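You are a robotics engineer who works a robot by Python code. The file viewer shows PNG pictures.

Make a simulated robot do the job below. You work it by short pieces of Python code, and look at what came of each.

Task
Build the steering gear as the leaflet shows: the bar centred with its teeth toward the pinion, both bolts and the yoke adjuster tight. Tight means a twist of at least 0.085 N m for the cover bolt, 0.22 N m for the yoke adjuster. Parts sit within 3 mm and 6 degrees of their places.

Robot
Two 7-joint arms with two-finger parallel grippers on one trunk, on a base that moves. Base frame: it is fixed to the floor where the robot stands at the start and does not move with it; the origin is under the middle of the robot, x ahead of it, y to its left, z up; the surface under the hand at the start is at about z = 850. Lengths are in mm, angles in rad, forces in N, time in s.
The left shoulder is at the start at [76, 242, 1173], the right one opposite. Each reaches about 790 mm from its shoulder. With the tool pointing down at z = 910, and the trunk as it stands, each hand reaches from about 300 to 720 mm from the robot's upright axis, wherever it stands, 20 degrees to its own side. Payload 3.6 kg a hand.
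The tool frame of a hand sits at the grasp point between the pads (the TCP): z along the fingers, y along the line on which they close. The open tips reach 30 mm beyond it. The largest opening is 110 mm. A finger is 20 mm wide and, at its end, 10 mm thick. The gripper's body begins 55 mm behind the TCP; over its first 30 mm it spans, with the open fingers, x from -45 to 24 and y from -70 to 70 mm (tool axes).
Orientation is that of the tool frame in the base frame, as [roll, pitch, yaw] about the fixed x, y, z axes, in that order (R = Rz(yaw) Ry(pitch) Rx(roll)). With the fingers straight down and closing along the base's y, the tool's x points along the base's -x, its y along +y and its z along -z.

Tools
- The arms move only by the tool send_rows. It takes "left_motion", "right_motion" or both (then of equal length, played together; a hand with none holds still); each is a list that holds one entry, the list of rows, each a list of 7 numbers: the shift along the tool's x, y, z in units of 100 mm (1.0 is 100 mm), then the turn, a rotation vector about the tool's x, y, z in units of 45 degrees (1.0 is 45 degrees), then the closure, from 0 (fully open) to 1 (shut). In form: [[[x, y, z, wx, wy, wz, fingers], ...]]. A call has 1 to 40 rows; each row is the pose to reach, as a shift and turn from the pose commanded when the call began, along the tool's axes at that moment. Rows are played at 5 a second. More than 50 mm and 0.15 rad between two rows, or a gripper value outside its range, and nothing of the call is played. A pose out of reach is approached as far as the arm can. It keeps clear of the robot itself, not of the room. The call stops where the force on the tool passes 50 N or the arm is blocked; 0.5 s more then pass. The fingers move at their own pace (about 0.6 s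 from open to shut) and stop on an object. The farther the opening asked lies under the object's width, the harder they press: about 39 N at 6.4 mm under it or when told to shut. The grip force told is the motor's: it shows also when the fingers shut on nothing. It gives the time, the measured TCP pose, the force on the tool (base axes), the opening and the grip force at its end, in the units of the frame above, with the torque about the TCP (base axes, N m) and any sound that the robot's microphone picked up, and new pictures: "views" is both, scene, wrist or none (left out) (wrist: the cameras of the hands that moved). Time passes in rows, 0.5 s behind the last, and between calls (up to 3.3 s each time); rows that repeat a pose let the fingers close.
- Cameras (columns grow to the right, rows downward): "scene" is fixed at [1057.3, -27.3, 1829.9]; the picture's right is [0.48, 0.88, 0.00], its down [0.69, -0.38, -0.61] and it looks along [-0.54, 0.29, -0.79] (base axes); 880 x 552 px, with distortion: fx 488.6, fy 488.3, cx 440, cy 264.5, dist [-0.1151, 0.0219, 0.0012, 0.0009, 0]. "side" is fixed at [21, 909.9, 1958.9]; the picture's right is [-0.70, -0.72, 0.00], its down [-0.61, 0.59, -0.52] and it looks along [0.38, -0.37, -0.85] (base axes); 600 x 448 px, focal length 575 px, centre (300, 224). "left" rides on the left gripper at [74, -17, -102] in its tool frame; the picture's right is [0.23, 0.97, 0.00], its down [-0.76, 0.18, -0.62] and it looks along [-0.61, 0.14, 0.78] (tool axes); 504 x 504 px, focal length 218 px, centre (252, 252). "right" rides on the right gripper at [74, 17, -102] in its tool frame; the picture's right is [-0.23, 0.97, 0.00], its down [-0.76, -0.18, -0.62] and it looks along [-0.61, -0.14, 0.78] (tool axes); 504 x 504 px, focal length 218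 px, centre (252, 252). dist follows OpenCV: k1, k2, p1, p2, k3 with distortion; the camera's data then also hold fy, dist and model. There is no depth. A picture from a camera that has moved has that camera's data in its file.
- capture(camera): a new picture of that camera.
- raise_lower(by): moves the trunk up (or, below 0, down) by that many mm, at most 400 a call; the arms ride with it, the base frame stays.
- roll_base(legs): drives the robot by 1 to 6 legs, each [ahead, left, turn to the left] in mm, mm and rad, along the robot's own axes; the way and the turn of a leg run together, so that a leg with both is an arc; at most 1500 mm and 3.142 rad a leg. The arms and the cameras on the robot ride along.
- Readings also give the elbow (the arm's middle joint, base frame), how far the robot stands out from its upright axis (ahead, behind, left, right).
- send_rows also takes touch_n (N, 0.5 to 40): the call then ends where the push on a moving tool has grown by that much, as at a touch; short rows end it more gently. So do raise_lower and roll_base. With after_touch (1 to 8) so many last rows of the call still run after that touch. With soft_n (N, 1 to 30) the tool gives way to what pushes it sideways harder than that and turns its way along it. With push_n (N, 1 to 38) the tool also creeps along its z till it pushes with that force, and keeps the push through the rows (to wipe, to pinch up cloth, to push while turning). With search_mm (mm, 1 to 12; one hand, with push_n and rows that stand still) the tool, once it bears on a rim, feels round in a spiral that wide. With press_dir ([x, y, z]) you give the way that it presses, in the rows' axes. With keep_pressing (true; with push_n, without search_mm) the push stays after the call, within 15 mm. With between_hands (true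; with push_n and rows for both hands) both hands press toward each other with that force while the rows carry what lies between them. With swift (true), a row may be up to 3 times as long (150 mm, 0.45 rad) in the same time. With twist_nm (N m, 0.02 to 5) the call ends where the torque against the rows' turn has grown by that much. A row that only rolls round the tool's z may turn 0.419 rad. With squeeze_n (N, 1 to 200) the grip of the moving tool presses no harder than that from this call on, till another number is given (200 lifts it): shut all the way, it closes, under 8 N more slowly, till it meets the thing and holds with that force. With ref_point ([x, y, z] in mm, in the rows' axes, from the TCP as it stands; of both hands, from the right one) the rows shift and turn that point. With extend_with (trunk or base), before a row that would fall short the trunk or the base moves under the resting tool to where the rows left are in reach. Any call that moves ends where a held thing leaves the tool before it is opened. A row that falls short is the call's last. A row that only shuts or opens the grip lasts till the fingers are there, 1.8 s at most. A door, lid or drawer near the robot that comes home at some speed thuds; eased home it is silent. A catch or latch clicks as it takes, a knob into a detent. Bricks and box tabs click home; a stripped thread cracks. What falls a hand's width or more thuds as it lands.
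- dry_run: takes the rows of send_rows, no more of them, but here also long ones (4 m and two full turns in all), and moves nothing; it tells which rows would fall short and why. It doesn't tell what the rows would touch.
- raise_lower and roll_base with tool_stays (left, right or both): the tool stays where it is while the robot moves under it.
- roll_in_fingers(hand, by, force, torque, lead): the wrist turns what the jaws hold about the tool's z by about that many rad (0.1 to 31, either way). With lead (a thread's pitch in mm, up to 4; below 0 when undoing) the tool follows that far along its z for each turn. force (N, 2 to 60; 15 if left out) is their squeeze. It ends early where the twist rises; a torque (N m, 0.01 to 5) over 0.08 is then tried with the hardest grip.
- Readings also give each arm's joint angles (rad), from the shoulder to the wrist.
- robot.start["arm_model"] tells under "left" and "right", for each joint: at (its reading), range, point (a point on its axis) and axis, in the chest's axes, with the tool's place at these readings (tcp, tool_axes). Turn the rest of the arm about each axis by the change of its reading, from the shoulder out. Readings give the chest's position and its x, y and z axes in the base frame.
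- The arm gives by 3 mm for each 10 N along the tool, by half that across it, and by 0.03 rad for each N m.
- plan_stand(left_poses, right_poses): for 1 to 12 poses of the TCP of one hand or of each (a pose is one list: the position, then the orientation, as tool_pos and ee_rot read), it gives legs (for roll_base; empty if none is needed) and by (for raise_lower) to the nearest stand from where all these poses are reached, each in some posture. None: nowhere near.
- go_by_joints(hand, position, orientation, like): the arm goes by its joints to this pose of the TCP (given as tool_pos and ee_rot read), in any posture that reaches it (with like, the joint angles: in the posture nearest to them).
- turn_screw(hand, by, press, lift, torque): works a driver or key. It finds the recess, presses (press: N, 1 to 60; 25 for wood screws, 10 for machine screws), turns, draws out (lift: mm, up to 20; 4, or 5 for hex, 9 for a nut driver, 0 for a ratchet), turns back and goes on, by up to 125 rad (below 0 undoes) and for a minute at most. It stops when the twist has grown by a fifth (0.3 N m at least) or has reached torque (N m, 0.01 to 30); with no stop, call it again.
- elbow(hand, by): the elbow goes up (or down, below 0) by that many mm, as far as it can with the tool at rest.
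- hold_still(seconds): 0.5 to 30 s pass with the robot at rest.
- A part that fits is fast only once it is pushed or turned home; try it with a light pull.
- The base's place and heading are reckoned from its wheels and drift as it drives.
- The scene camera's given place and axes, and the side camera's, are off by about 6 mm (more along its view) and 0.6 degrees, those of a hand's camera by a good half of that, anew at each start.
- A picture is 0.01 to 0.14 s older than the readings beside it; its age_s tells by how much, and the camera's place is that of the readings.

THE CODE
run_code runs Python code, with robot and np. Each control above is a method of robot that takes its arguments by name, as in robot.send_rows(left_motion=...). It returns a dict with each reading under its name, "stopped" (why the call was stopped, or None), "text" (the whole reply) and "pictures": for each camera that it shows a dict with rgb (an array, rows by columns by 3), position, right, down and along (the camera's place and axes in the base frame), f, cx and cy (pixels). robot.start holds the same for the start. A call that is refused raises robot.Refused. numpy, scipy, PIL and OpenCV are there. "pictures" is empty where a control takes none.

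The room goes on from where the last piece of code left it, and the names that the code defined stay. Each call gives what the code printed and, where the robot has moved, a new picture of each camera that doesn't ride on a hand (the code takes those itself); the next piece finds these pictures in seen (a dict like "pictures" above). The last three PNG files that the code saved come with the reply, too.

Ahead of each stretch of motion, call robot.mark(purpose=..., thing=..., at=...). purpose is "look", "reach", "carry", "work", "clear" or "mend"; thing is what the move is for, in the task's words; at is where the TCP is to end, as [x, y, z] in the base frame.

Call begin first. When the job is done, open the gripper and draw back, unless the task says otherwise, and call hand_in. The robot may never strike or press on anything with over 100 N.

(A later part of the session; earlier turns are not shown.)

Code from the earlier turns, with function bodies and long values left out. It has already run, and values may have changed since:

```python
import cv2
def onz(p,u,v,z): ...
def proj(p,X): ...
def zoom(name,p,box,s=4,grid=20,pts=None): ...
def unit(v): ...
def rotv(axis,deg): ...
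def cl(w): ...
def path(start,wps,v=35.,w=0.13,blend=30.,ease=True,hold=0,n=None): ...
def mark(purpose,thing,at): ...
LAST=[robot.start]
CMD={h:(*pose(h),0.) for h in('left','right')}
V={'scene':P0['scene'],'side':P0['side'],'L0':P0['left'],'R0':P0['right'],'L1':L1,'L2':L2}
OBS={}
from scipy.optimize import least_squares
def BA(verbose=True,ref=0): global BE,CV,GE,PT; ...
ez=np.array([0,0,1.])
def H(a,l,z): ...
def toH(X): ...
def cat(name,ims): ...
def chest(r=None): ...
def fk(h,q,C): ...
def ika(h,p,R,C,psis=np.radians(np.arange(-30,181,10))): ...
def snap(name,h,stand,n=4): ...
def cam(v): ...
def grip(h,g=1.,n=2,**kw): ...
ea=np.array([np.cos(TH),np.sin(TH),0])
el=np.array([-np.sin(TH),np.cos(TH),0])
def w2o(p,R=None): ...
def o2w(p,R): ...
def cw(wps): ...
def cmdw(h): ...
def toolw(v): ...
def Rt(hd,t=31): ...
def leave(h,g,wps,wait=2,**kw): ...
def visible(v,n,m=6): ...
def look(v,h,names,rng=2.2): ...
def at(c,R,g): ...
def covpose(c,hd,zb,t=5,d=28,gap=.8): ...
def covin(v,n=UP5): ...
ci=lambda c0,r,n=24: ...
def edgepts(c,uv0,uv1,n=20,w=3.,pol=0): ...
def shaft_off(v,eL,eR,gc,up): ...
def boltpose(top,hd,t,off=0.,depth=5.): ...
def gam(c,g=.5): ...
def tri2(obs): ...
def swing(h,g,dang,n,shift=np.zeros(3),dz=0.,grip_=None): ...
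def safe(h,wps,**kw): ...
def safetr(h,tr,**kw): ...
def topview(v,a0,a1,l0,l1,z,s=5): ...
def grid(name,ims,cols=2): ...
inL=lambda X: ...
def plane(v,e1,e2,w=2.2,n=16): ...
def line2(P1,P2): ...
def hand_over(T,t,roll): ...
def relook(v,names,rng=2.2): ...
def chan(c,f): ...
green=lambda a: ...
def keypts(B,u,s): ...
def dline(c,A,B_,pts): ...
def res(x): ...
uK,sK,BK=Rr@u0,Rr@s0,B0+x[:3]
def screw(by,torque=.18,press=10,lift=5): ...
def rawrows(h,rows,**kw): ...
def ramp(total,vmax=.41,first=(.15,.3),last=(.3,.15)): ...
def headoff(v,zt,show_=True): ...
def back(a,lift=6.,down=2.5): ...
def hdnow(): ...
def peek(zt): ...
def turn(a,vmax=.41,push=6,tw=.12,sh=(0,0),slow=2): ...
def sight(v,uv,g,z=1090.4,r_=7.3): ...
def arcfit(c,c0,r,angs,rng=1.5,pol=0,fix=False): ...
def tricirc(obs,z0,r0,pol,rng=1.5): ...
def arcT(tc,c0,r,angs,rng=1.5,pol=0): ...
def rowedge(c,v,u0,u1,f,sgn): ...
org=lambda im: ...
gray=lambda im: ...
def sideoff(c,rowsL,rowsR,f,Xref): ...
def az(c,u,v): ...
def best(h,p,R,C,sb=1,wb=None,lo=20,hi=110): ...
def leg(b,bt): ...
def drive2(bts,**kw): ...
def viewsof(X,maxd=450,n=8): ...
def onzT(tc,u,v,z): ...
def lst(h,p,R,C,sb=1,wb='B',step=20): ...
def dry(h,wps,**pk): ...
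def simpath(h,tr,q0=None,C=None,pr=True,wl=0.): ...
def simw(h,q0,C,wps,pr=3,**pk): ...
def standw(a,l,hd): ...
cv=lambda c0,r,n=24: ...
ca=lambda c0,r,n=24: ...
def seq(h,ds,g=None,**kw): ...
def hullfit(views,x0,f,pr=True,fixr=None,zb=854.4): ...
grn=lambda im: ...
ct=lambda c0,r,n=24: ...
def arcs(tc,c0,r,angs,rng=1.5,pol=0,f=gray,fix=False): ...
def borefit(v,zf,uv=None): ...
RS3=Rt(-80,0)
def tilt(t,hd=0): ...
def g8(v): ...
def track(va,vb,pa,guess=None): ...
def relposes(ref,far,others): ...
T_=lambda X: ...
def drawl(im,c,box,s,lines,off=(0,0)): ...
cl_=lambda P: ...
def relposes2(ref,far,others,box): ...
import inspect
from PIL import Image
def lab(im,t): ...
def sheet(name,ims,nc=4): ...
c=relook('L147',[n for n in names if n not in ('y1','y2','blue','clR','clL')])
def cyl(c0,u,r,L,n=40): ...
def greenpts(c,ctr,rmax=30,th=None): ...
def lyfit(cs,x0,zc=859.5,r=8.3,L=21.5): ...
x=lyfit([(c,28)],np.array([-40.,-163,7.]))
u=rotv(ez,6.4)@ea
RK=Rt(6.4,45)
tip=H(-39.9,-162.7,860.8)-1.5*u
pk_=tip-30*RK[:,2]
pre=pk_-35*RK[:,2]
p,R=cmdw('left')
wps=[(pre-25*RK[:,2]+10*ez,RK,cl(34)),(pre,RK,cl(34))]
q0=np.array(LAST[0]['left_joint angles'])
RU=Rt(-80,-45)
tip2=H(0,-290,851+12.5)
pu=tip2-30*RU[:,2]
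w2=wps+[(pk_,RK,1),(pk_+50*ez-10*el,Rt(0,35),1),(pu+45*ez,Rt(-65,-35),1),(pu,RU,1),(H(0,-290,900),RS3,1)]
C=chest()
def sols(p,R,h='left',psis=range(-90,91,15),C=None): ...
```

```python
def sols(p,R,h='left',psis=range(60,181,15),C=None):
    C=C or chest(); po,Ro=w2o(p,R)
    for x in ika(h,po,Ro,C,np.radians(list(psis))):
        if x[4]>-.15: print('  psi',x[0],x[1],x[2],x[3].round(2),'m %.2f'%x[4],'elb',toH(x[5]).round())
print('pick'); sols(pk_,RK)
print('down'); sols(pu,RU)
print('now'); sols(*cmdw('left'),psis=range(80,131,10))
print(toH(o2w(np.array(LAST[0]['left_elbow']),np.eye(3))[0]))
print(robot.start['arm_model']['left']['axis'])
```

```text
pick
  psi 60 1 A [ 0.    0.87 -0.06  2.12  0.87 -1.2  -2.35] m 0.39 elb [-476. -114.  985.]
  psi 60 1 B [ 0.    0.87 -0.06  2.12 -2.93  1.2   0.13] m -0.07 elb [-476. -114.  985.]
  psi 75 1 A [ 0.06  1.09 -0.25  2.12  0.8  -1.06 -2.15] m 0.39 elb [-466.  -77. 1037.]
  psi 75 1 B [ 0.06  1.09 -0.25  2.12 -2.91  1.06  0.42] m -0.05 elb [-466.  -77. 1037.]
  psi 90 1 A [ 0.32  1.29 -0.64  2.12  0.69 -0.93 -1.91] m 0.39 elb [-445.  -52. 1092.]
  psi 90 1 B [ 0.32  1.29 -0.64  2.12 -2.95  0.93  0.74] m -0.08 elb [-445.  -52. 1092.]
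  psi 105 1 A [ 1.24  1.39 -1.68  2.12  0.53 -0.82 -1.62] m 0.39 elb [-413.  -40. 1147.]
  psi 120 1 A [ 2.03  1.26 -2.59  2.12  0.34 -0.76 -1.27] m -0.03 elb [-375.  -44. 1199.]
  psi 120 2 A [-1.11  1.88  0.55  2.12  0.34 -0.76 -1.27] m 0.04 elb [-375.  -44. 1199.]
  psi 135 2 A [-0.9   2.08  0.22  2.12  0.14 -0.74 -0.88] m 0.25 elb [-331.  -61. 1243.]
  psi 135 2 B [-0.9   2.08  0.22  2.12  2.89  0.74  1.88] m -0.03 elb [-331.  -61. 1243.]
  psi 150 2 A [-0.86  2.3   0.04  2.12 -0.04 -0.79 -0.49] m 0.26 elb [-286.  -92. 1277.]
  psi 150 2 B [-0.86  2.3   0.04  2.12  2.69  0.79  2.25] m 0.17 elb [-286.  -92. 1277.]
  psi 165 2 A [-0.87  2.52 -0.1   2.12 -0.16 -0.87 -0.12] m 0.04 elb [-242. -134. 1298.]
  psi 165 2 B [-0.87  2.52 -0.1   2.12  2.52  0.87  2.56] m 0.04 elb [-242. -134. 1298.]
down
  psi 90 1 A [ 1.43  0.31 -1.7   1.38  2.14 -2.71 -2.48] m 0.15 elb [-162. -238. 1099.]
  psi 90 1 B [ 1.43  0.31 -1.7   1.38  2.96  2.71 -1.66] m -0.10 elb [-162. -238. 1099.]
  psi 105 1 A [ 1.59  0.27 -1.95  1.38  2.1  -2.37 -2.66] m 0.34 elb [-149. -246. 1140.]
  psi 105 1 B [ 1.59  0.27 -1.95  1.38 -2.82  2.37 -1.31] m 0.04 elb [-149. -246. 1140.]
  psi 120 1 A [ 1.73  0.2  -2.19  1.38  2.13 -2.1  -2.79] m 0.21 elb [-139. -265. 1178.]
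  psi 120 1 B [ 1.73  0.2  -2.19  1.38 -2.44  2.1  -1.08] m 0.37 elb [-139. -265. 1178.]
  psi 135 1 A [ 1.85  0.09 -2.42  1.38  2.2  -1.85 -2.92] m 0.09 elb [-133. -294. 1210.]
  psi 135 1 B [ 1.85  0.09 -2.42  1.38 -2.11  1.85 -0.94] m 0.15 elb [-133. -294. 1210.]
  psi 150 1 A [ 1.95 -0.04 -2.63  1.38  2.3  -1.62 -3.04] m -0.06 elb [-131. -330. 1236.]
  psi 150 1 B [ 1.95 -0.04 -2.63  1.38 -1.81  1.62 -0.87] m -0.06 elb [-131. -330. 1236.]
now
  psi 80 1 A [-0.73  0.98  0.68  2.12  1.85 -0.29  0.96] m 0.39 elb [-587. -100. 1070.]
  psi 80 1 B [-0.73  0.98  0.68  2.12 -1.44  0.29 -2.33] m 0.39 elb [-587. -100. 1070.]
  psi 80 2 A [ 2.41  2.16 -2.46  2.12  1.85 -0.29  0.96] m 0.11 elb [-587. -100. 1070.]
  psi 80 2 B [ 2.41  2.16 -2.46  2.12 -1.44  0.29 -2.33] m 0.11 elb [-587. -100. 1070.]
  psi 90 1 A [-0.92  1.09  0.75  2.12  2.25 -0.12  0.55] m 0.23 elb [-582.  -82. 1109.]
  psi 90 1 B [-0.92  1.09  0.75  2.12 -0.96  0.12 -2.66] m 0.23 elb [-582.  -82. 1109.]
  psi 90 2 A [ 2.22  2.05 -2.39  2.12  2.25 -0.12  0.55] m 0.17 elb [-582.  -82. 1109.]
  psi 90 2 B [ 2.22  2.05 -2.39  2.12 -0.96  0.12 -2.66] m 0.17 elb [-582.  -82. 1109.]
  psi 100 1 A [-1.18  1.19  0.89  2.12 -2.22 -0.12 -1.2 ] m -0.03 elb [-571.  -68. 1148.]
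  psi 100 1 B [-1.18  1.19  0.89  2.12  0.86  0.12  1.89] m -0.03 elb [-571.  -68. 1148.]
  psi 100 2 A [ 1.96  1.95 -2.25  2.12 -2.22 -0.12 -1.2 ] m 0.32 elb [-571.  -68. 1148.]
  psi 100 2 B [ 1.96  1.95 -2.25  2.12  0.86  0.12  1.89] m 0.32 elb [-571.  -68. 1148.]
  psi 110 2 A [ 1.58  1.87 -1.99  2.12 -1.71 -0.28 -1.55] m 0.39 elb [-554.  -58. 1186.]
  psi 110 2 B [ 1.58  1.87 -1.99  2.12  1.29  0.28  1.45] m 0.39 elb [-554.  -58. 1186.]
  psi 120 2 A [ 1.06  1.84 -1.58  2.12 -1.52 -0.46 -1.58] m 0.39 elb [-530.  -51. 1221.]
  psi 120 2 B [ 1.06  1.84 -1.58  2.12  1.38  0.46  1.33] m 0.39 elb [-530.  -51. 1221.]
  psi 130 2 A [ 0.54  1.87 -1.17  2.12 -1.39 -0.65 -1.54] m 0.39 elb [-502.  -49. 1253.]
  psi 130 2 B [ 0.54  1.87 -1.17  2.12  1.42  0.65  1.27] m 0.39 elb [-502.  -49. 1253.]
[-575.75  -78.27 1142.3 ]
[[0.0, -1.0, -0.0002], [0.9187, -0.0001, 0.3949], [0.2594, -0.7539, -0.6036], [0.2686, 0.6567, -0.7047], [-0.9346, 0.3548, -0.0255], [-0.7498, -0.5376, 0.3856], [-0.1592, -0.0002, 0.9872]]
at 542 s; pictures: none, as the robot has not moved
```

```python
for hd,t,rho in [(0,45,0),(-3,45,0),(2,45,-5),(0,42,-5),(3,42,-8)]:
    RK=rotv(u,rho)@Rt(hd,t); pk_=tip-30*RK[:,2]; pre=pk_-35*RK[:,2]
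    b=[x for x in ika('left',*w2o(pk_,RK),C,np.radians([75,90,100])) if x[2]=='B' and x[1]==1]
    print(hd,t,rho,'z.l %.2f'%(RK[:,2]@el),[(x[0],x[3][4].round(2)) for x in b])
    for mid in [(H(-125,-125,985),tilt(58,-16)),(H(-120,-135,975),tilt(50,-20))]:
        wps=[(mid[0],mid[1],cl(30)),(pre-15*RK[:,2],RK,cl(34)),(pre,RK,cl(34)),(pk_,RK,cl(34))]
        print('   ',dry('left',wps,v=30,w=.13,blend=15))
```

```text
0 45 0 z.l 0.00 [(75, np.float64(-2.74)), (90, np.float64(-2.78)), (100, np.float64(-2.85))]
    (21, 'every row is in reach')
    (22, 'every row is in reach')
-3 45 0 z.l -0.04 [(75, np.float64(-2.65)), (90, np.float64(-2.68)), (100, np.float64(-2.76))]
    (20, 'every row is in reach')
    (22, 'every row is in reach')
2 45 -5 z.l -0.04 [(75, np.float64(-2.66)), (90, np.float64(-2.7)), (100, np.float64(-2.78))]
    (21, 'every row is in reach')
    (23, 'every row is in reach')
0 42 -5 z.l -0.06 [(75, np.float64(-2.58)), (90, np.float64(-2.57)), (100, np.float64(-2.61))]
    (21, 'every row is in reach')
    (23, 'every row is in reach')
3 42 -8 z.l -0.07 [(75, np.float64(-2.57)), (90, np.float64(-2.56)), (100, np.float64(-2.61))]
    (22, 'every row is in reach')
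    (23, 'every row is in reach')
at 542 s; pictures: scene, side
```

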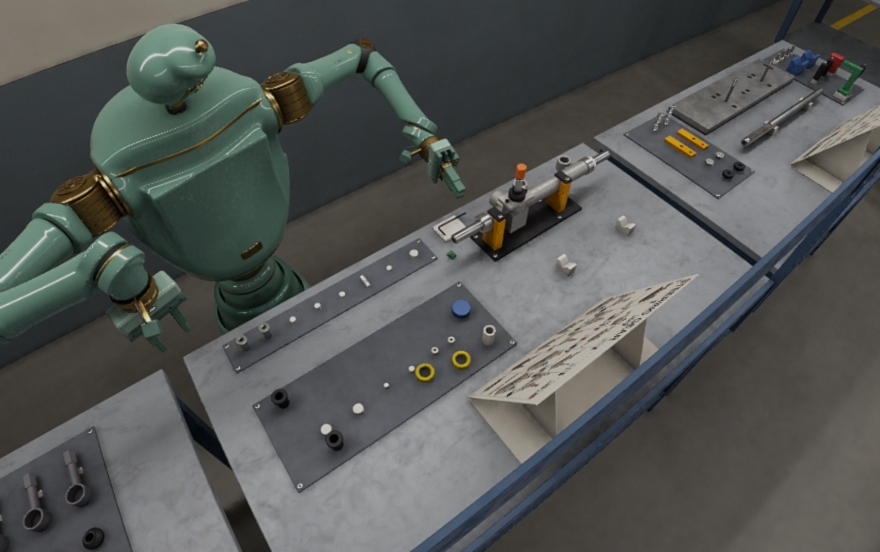

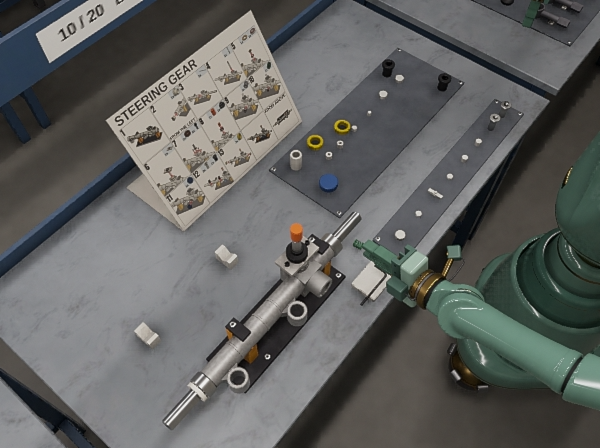

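```python
RK=rotv(u,-3)@Rt(2,48); pk_=tip-30*RK[:,2]; pre=pk_-30*RK[:,2]
wA=[(H(-125,-125,985),tilt(58,-16),cl(30)),(pre-15*RK[:,2],RK,cl(34)),(pre,RK,cl(34))]
print(dry('left',wA+[(pk_,RK,1)],v=30,w=.13,blend=15))
for hd in (-80,-100):
    RU=Rt(hd,-42); tip2=H(-5,-290,851+13); pu=tip2-30*RU[:,2]
    w2=wA+[(pk_,RK,1),(pk_+35*ez-15*el-10*ea,Rt(-10,38),1),(H(-35,-260,925),Rt(-60,0),1),(pu+25*ez,RU,1),(pu,RU,1),(H(-5,-290,900),Rt(hd,0),1)]
    print(hd,dry('left',w2,v=30,w=.13,blend=10))
```

```text
(21, 'left hand would fall short: row 17, 18, 19, 20, 21 (row 17: joint 3, 5 at its end (1 is at the shoulder); short by 5.0 mm and 0.07 rad; another posture of the arm reaches')
-80 (44, 'left hand would fall short: row 9, 10 (row 9: joint 3, 5 at its end (1 is at the shoulder); short by 15.0 mm and 0.244 rad; another posture of the arm reaches the last po')
-100 (45, 'left hand would fall short: row 9, 10 (row 9: joint 3, 5 at its end (1 is at the shoulder); short by 11.0 mm and 0.192 rad; another posture of the arm reaches the last po')
at 542 s; pictures: scene, side
```

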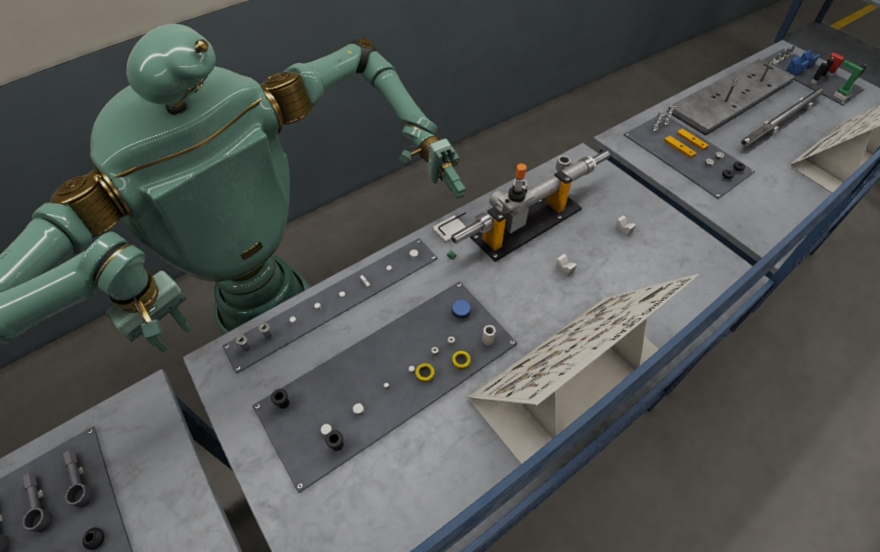

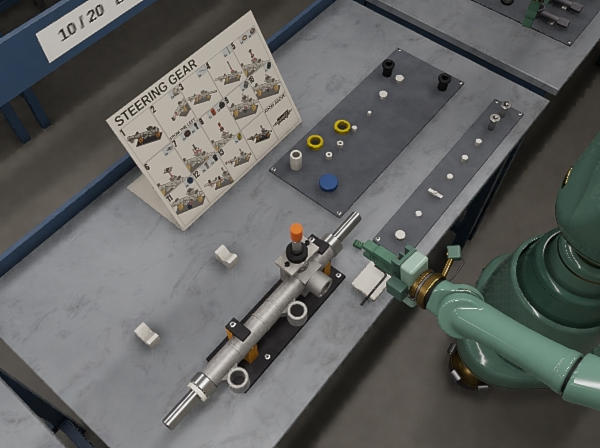

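```python
def plan_mend(hd,t,rho,hd2,xy=(-5,-290)):
    RK=rotv(u,rho)@Rt(hd,t); pk_=tip-30*RK[:,2]; pre=pk_-30*RK[:,2]
    wA=[(H(-122,-130,980),tilt(55,-18),cl(30)),(pre-15*RK[:,2],RK,cl(34)),(pre,RK,cl(34))]
    RU=Rt(hd2,t-90); tip2=H(*xy,851+13); pu=tip2-30*RU[:,2]
    w2=wA+[(pk_,RK,1),(pk_+35*ez-15*el-10*ea,Rt(-15,35),1),(H(-35,-260,925),Rt(-60,0),1),(pu+25*ez,RU,1),(pu,RU,1),(H(*xy,900),Rt(hd2,0),1)]
    return RK,pk_,pre,wA,w2
for a in [(0,45,0),(2,45,-5),(0,45,-5),(3,44,-7)]:
    for hd2 in (-80,-100):
        RK,pk_,pre,wA,w2=plan_mend(*a,hd2); print(a,hd2,dry('left',wA+[(pk_,RK,1)],v=30,w=.13,blend=15)[1][:50],dry('left',w2,v=33,w=.145,blend=10))
```

```text
(0, 45, 0) -80 every row is in reach (40, 'every row is in reach')
(0, 45, 0) -100 every row is in reach (41, 'every row is in reach')
(2, 45, -5) -80 every row is in reach (41, 'every row is in reach')
(2, 45, -5) -100 every row is in reach (42, 'every row is in reach')
(0, 45, -5) -80 every row is in reach (41, 'every row is in reach')
(0, 45, -5) -100 every row is in reach (42, 'every row is in reach')
(3, 44, -7) -80 every row is in reach (42, 'every row is in reach')
(3, 44, -7) -100 every row is in reach (43, 'every row is in reach')
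at 542 s; pictures: scene, side
```

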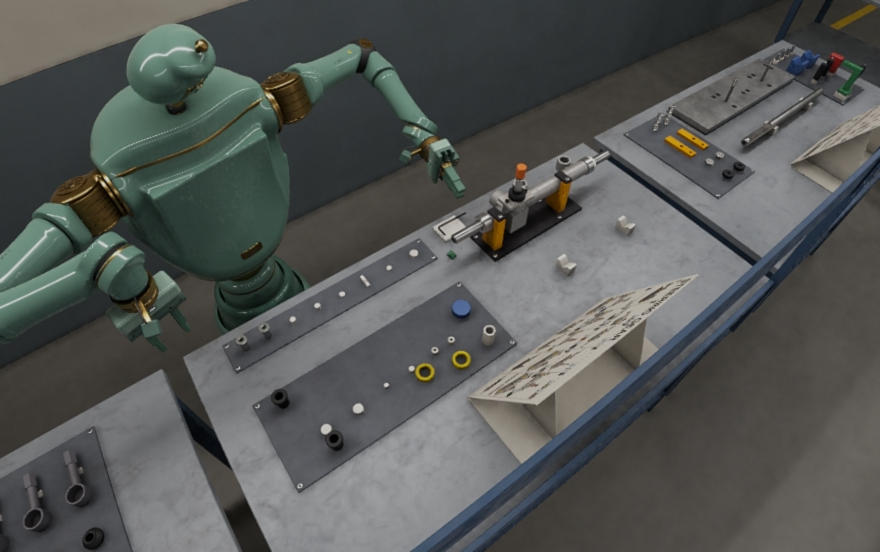

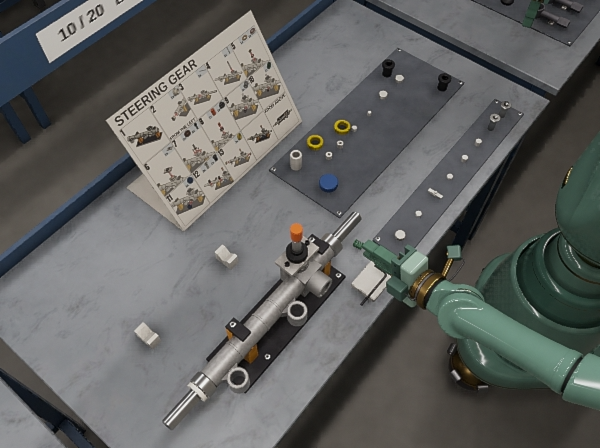

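```python
RK,pk_,pre,wA,w2=plan_mend(1,45,-4,-80)
mark('mend','spring',pk_)
r=safe('left',wA,v=30,w=.13,blend=15)
c=look('L148','left',['fA','fD','sA','sB','tA','tB'])
x=lyfit([(c,28)],np.array([-40.,-163,7.])); x2=lyfit([(c,28),(cam('L147'),28)],x)
ct_=proj(c,H(x[0],x[1],859.5)).astype(int)
zoom('a.png',gam(c,.7),(ct_[0]-60,ct_[1]-40,ct_[0]+60,ct_[1]+60),s=7,grid=0,pts=proj(c,cyl(H(x[0],x[1],859.5),rotv(ez,x[2])@ea,8.3,21.5)))
Image.fromarray(c['rgb']).resize((1008,1008),Image.LANCZOS).save('b.png')
```

```text
t 546.6 stopped: None
  left [342.5 379.3 902. ] F [-0.2, -0.7, 0.5] mean None T [-0.02, 0.04, -0.01] w 33.3 gf 0.0 q [1.201, 1.52, -1.602, 2.166, -2.796, 0.621, 0.939]
   H cmd [ -84.14 -160.68  902.84] meas [ -82.34 -160.78  902.  ] F(a,l,z) [-0.28 -0.67  0.5 ] T [-0.02  0.04 -0.01]
L148 reg [-0.58  0.53 -0.03 -0.02 -0.1  -0.08] {'fA': 0.6, 'fD': 0.5, 'sA': 0.7, 'tA': 1.4} tool [ -85.24 -160.08  902.35]
[ -47.8  -162.25   11.19] 4.94 -9.98
[ -44.75 -163.1     7.22] 8.72 -8.93
at 547 s; pictures: scene, side, a.png, b.png
```

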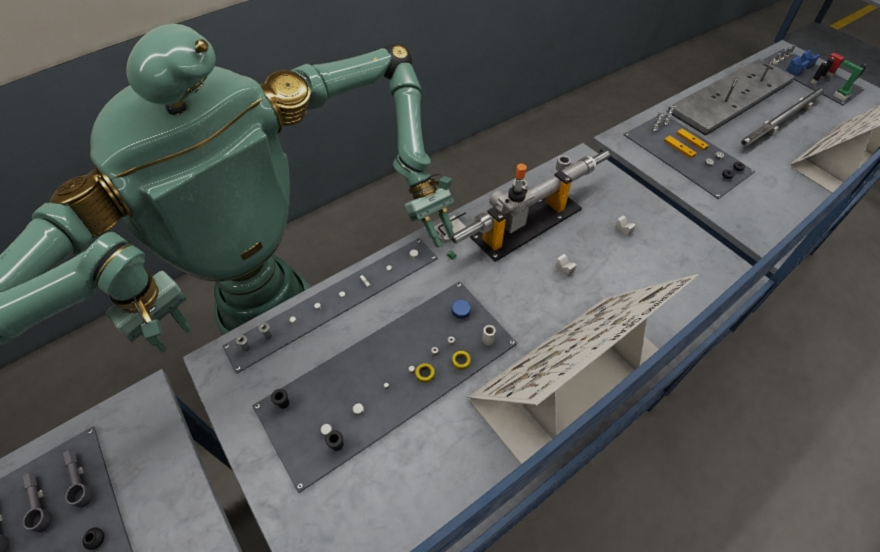

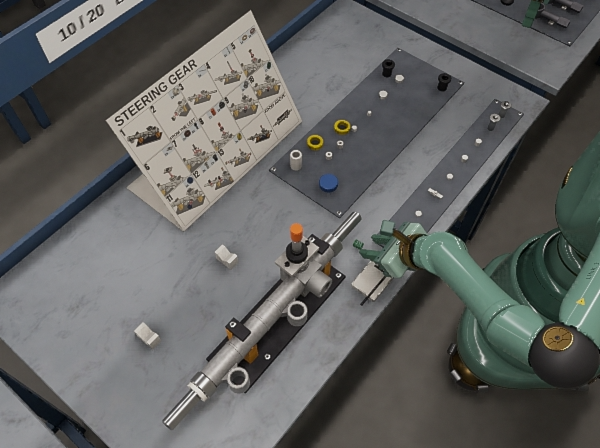

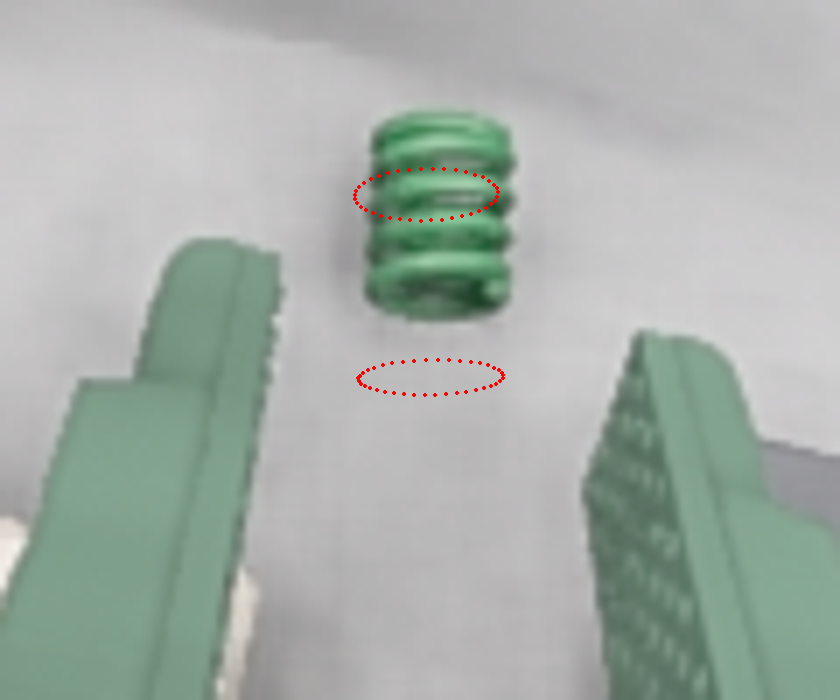

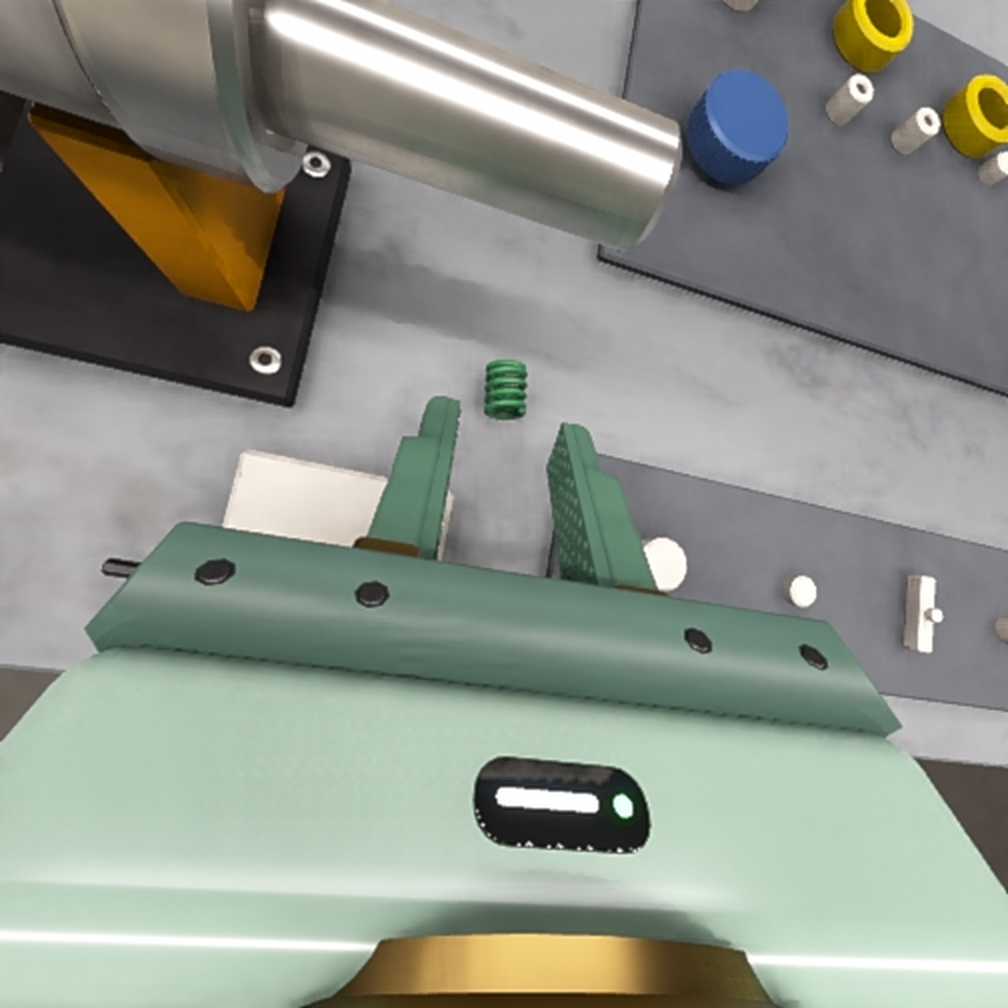

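```python
x=lyfit([(c,18)],np.array([-39.,-162.5,7.]))
pt,Rtrue=toolw('L148'); p,R=cmdw('left')
tip=H(x[0],x[1],861.3)-1.5*u
d=tip-(pt+30*Rtrue[:,2]); print('move',d@np.c_[ea,el,ez], 'tool',Rtrue.T@d)
```

```text
[ -40.43 -162.5     7.27] 1.08 0.79
move [ 22.05  -1.52 -19.92] tool [ 1.37  0.53 29.72]
at 547 s; pictures: none, as the robot has not moved
```

```python
g=CMD['left'][2]
tr=path(CMD['left'],cw([(p+d,R,cl(28))]),v=12,w=.1)
r=safetr('left',tr,touch_n=4)
if not r['stopped']:
    r=grip('left',1.,n=4,squeeze_n=14)
c=look('L149','left',['fA','fD','sA','tA'])
zoom('a.png',gam(c,.7),(205,170,305,260),s=8,grid=0)
```

```text
t 548.6 stopped: None
  left [362.8 380.7 881.5] F [0.1, 0.1, -0.3] mean None T [0.02, 0.01, -0.01] w 30.1 gf 0.0 q [1.175, 1.429, -1.599, 2.07, -2.829, 0.6, 0.979]
   H cmd [ -62.09 -162.2   882.92] meas [ -62.   -161.37  881.5 ] F(a,l,z) [ 0.11  0.09 -0.3 ] T [ 0.02  0.01 -0.01]
t 550.6 stopped: None
  left [363.  380.7 881.7] F [-0.4, -0.8, 1.4] mean [-0.04, -0.14, 0.69] T [-0.02, 0.01, -0.01] w 17.0 gf 11.4 q [1.173, 1.429, -1.597, 2.07, -2.822, 0.6, 0.972]
L149 reg [-0.21  0.15  0.82 -0.21  0.11  0.63] {'fA': 0.3, 'fD': 0.6, 'sA': 2.6, 'tA': 1.0} tool [ -62.51 -161.71  882.86]
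at 551 s; pictures: scene, side, a.png
```

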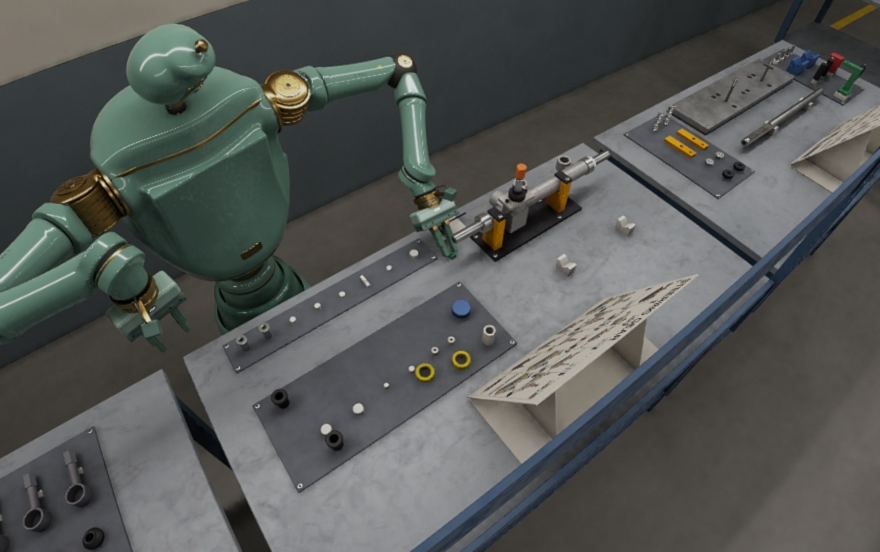

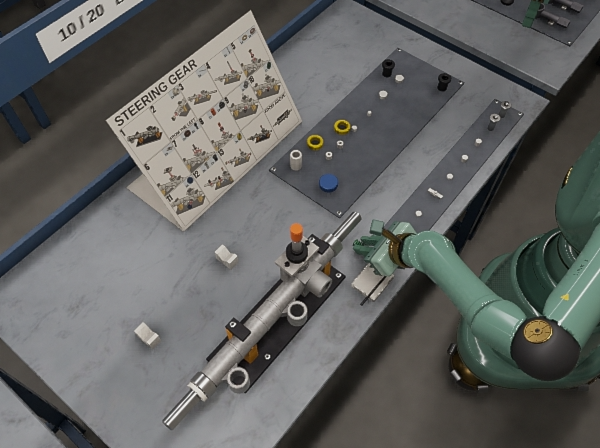

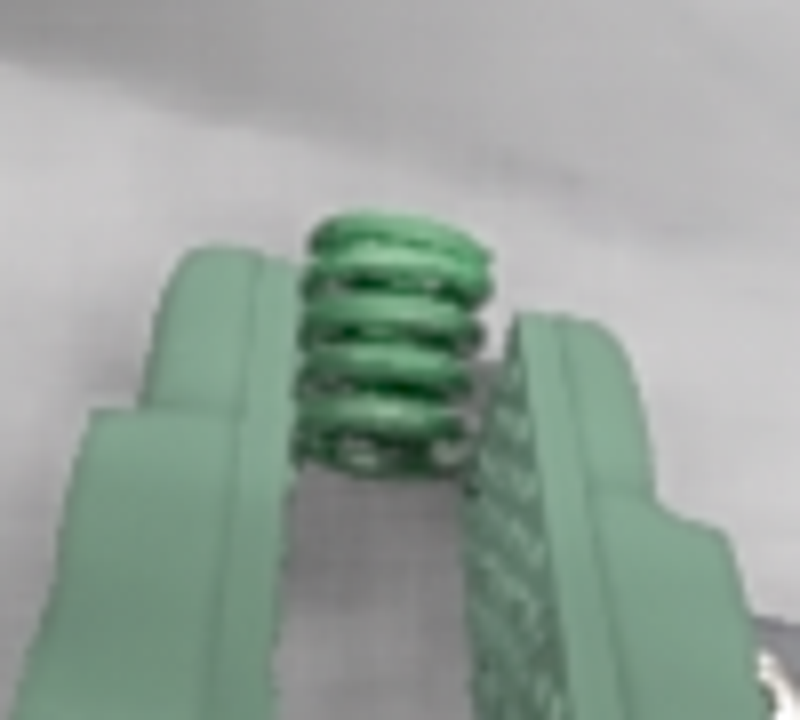

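```python
p,R=cmdw('left'); us=unit(np.cross(R[:,1],ez)); us*=np.sign(us@ea); ust=R.T@us; cst=R.T@(H(x[0],x[1],859.5)-H(-62.8,-161.7,882.4)); cst[1]=0
print('axis in tool',ust,'centre',cst)
tU=-np.degrees(np.arctan2(ust[0],ust[2])); RU=Rt(-80,tU); print(tU,RU@ust)
pu=H(70,-332,854.4+11)-RU@cst
wps=[(p+35*ez-15*el-12*ea,Rt(-15,35),1),(H(-10,-270,935),Rt(-60,0),1),(pu+30*ez,RU,1),(pu+8*ez,RU,1)]
print(toH(pu),dry('left',wps+[(pu,RU,1),(H(70,-332,903),RS3,1)],v=30,w=.13,blend=15))
mark('mend','spring',pu)
r=safe('left',wps,v=30,w=.13,blend=15)
c=look('L150','left',['sA','sB','sC','sD','tA','tB','pg1','pg2','p1','p2','p3'])
Image.fromarray(c['rgb']).resize((1008,1008),Image.LANCZOS).save('b.png')
cat('a.png',[zoom(None,gam(V[v],.7),(205,170,305,260),s=7,grid=0) for v in('L149','L150')])
```

```text
axis in tool [ 0.7  -0.    0.71] centre [-0.61  0.   32.02]
-44.62295943133989 [ 0.  0. -1.]
[  73.98 -354.58  887.76] (26, 'every row is in reach')
t 555.1 stopped: None
  left [515.4 199.5 896.1] F [0.3, -1.1, 0.2] mean None T [0.03, -0.01, 0.0] w 17.0 gf 11.6 q [1.703, -0.105, -2.293, 0.853, -2.241, 2.035, -1.318]
   H cmd [  73.98 -354.58  895.76] meas [  72.2  -356.59  896.1 ] F(a,l,z) [ 0.16 -1.13  0.2 ] T [ 0.03 -0.01  0.  ]
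numpy/_core/fromnumeric.py:3860: RuntimeWarning: Mean of empty slice.
  return _methods._mean(a, axis=axis, dtype=dtype,
numpy/_core/_methods.py:144: RuntimeWarning: invalid value encountered in scalar divide
  ret = ret.dtype.type(ret / rcount)
Traceback (most recent call last):
  File "code291", line 9, in <module>
    c=look('L150','left',['sA','sB','sC','sD','tA','tB','pg1','pg2','p1','p2','p3'])
  File "code70", line 14, in look
    if ns: lm(v,{n:None for n in ns},rng); reg(v)
           ~~^^^^^^^^^^^^^^^^^^^^^^^^^^^^
  File "code69", line 5, in lm
    for n,uv in d.items(): addc(n,v,uv,PT[n][2] if uv is not None else PT[n],LM[n][0],rng,LM[n][1],sg=.3,pr=False)
                           ~~~~^^^^^^^^^^^^^^^^^^^^^^^^^^^^^^^^^^^^^^^^^^^^^^^^^^^^^^^^^^^^^^^^^^^^^^^^^^^^^^^^^^^
numpy.linalg.LinAlgError: SVD did not converge in Linear Least Squares
at 555 s; pictures: scene, side
```

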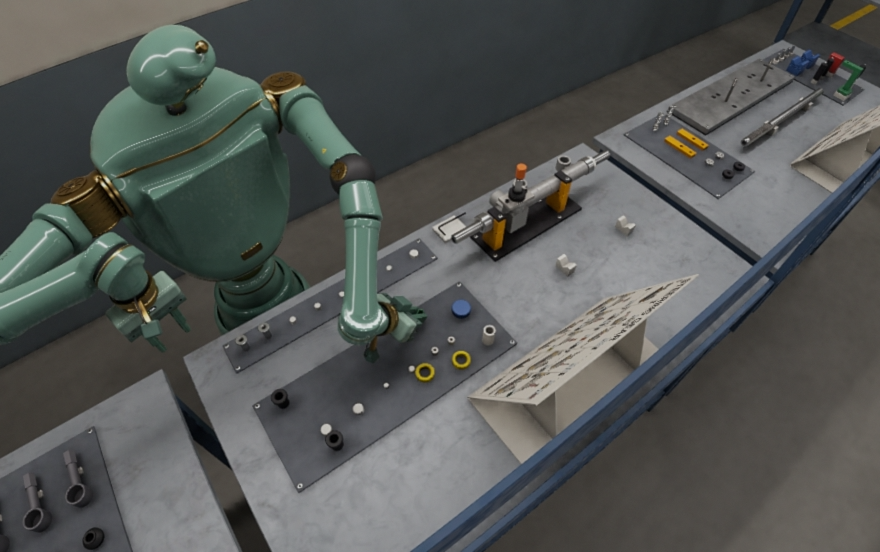

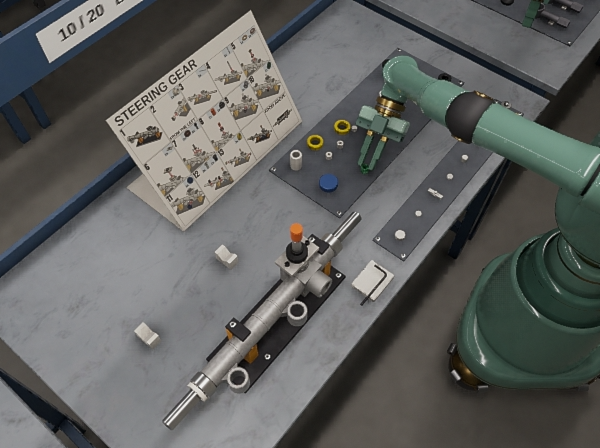

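```python
for k in [k for k in OBS if k[1]=='L150']: OBS.pop(k)
Image.fromarray(V['L150']['rgb']).resize((1008,1008),Image.LANCZOS).save('b.png')
cat('a.png',[zoom(None,gam(V[v],.7),(205,170,305,260),s=7,grid=0) for v in('L149','L150')])
```

```text
at 555 s; pictures: b.png, a.png
```

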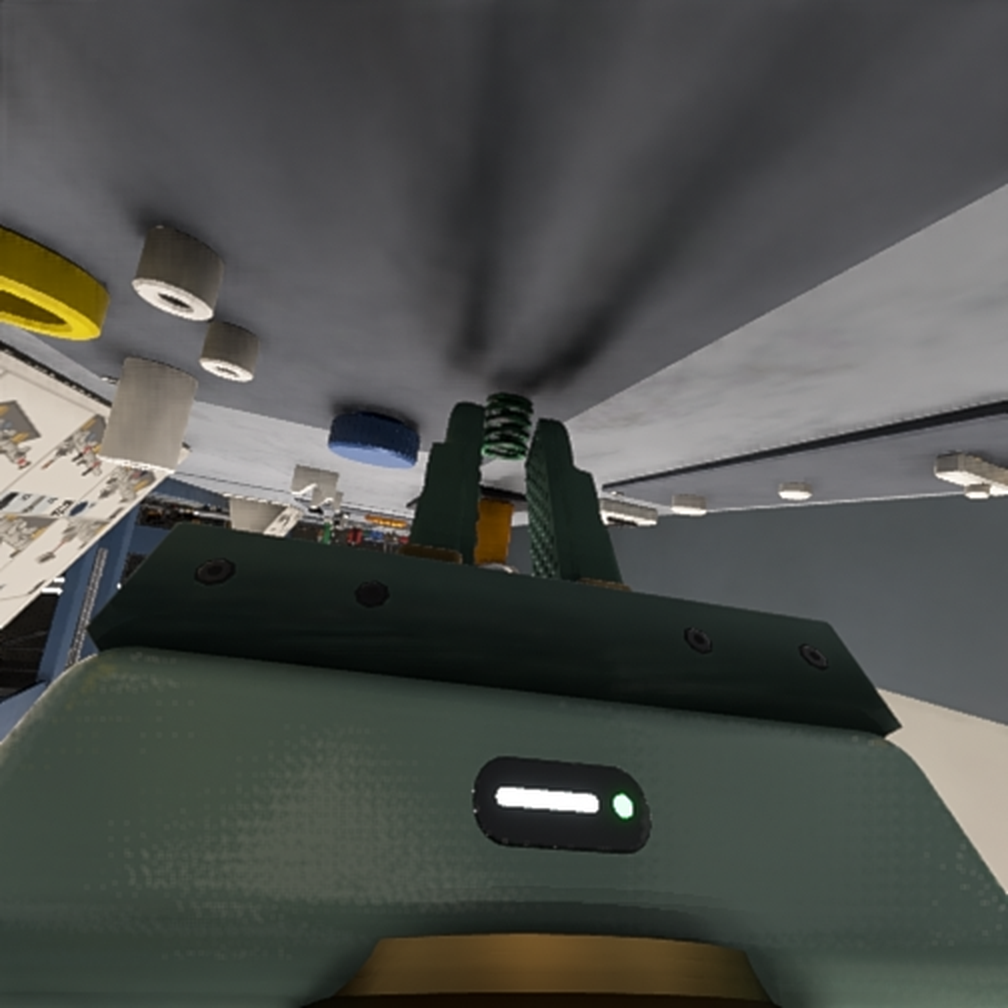

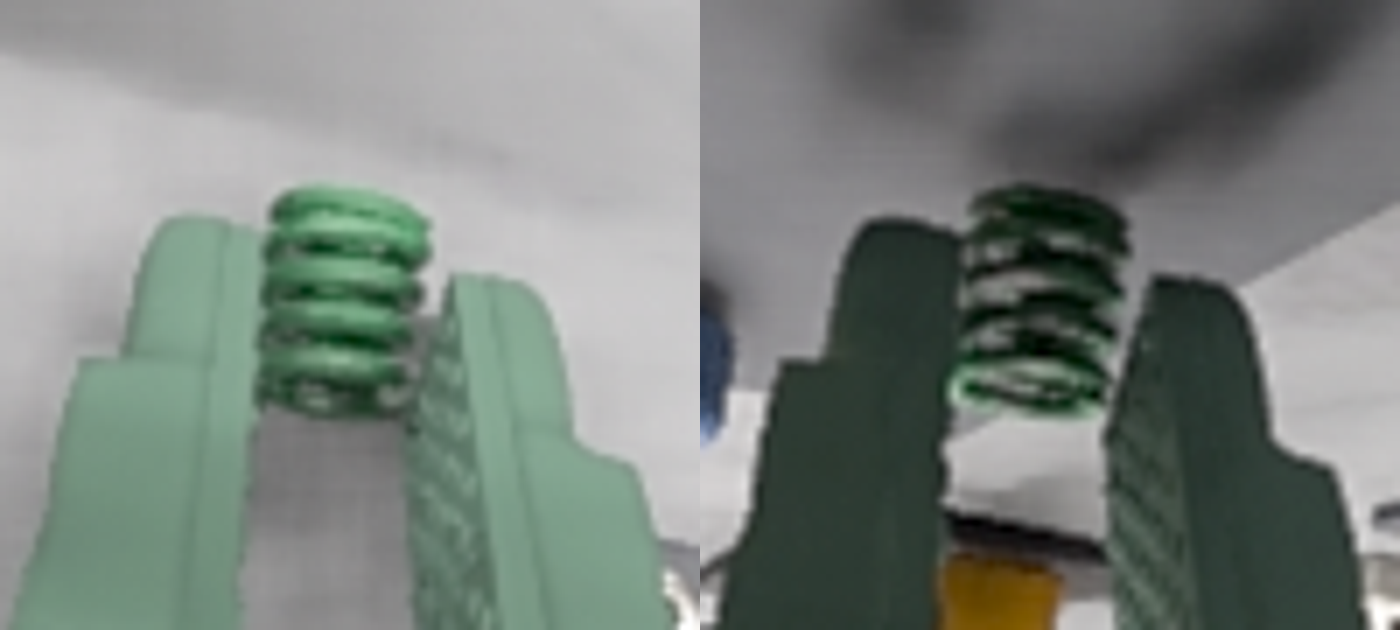

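```python
r=seq('left',[(0,0,-3),(0,0,-5.5),(0,0,-7),(0,0,-8),(0,0,-9),(0,0,-10),(0,0,-11)],touch_n=2)
print(r['stopped'])
snap('L151','left',5)
cat('a.png',[zoom(None,gam(V[v],.7),(205,170,305,260),s=7,grid=0) for v in('L150','L151')])
```

```text
t 556.2 stopped: stopped in row 3 (left hand): the force on the tool changed by as much as was asked; the commanded pose now lies on the row's line, as far along as the tool got
  left [516.6 199.3 890.9] F [0.1, -1.2, 0.1] mean None T [0.0, 0.01, 0.03] w 17.1 gf 12.3 q [1.691, -0.11, -2.295, 0.834, -2.239, 2.028, -1.321]
   H cmd [  73.24 -356.28  891.21] meas [  73.37 -356.9   890.9 ] F(a,l,z) [-0.05 -1.2   0.1 ] T [0.   0.01 0.03]
stopped in row 3 (left hand): the force on the tool changed by as much as was asked; the commanded pose now lies on the row's line, as far along as the tool got
at 556 s; pictures: scene, side, a.png
```

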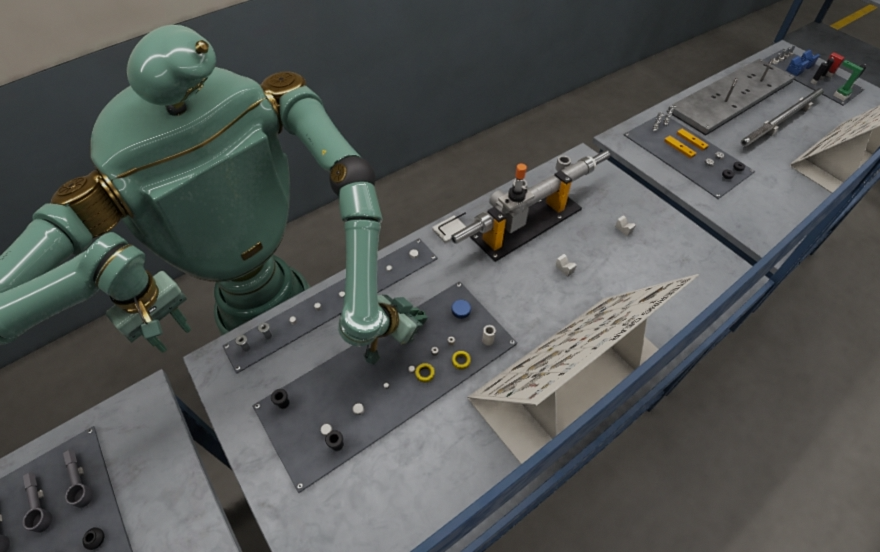

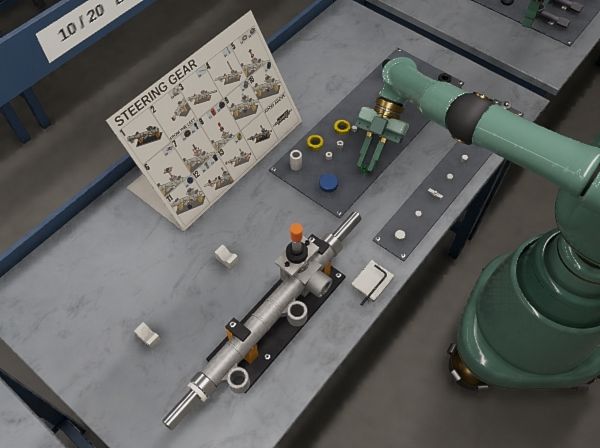

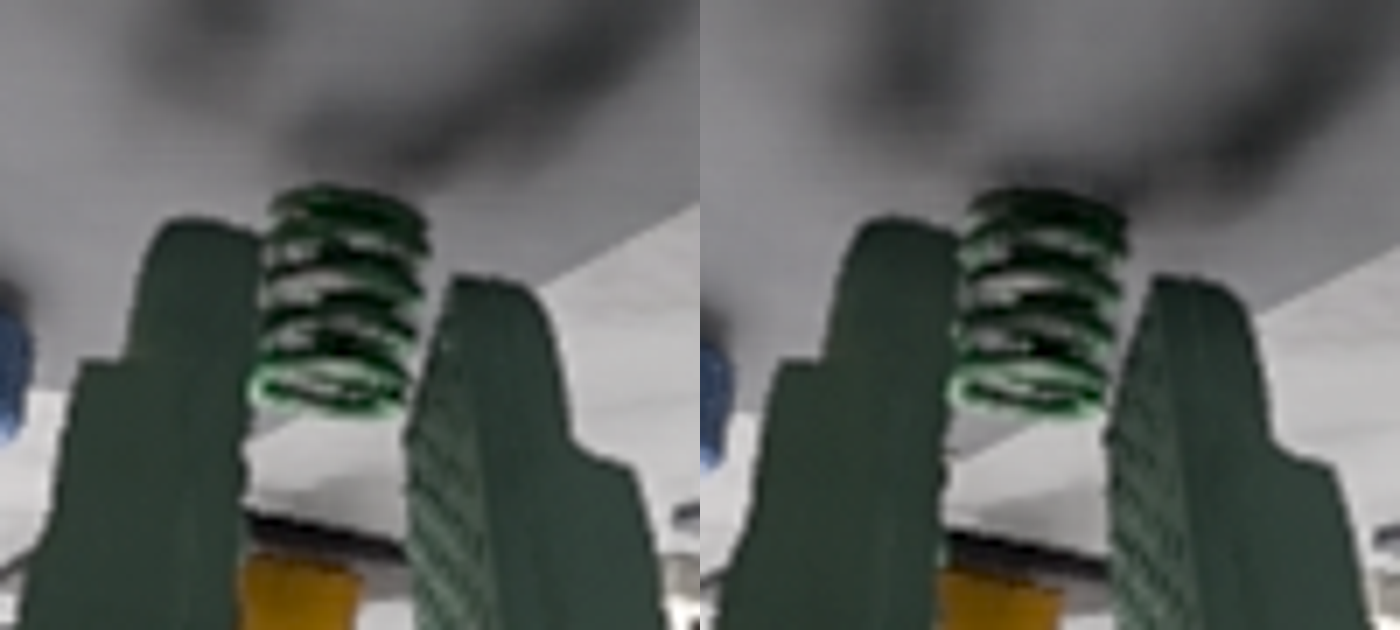

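```python
p,R=cmdw('left'); sp=toH(p+R@cst); print(sp)
tp=H(sp[0],sp[1],903.3)
tip0=p+30*R[:,2]; tip1=tp-30*ez
wps=[]
for s in (.33,.66,1):
    R_=Rt(-80,tU*(1-s)); wps.append((tip0*(1-s)+tip1*s-30*R_[:,2],R_,cl(27)))
tr=leave('left',cl(27),wps,wait=2,v=20,w=.12,blend=8)
r=safetr('left',tr)
c=look('L152','left',['pg1','pg2','p3','p2'])
cat('a.png',[zoom(None,gam(V[v],.7),(215,180,305,260),s=8,grid=10) for v in ('L144','L152')])
print(toH(toolw('L144')[0]) if 'L144' in CV else None)
```

```text
[  69.21 -333.68  868.88]
t 559.0 stopped: None
  left [511.  223.  902.3] F [-0.6, 0.0, 0.4] mean None T [0.0, 0.05, 0.01] w 27.1 gf 0.0 q [1.667, 0.473, -1.806, 1.29, -1.998, 1.562, -1.218]
   H cmd [  69.21 -333.68  903.3 ] meas [  70.11 -332.77  902.3 ] F(a,l,z) [-0.6   0.07  0.4 ] T [0.01 0.05 0.01]
L152 reg [ 0.25  0.17 -0.27  0.   -0.03 -0.02] {'p2': 0.0} tool [  68.79 -332.51  902.3 ]
None
at 559 s; pictures: scene, side, a.png
```

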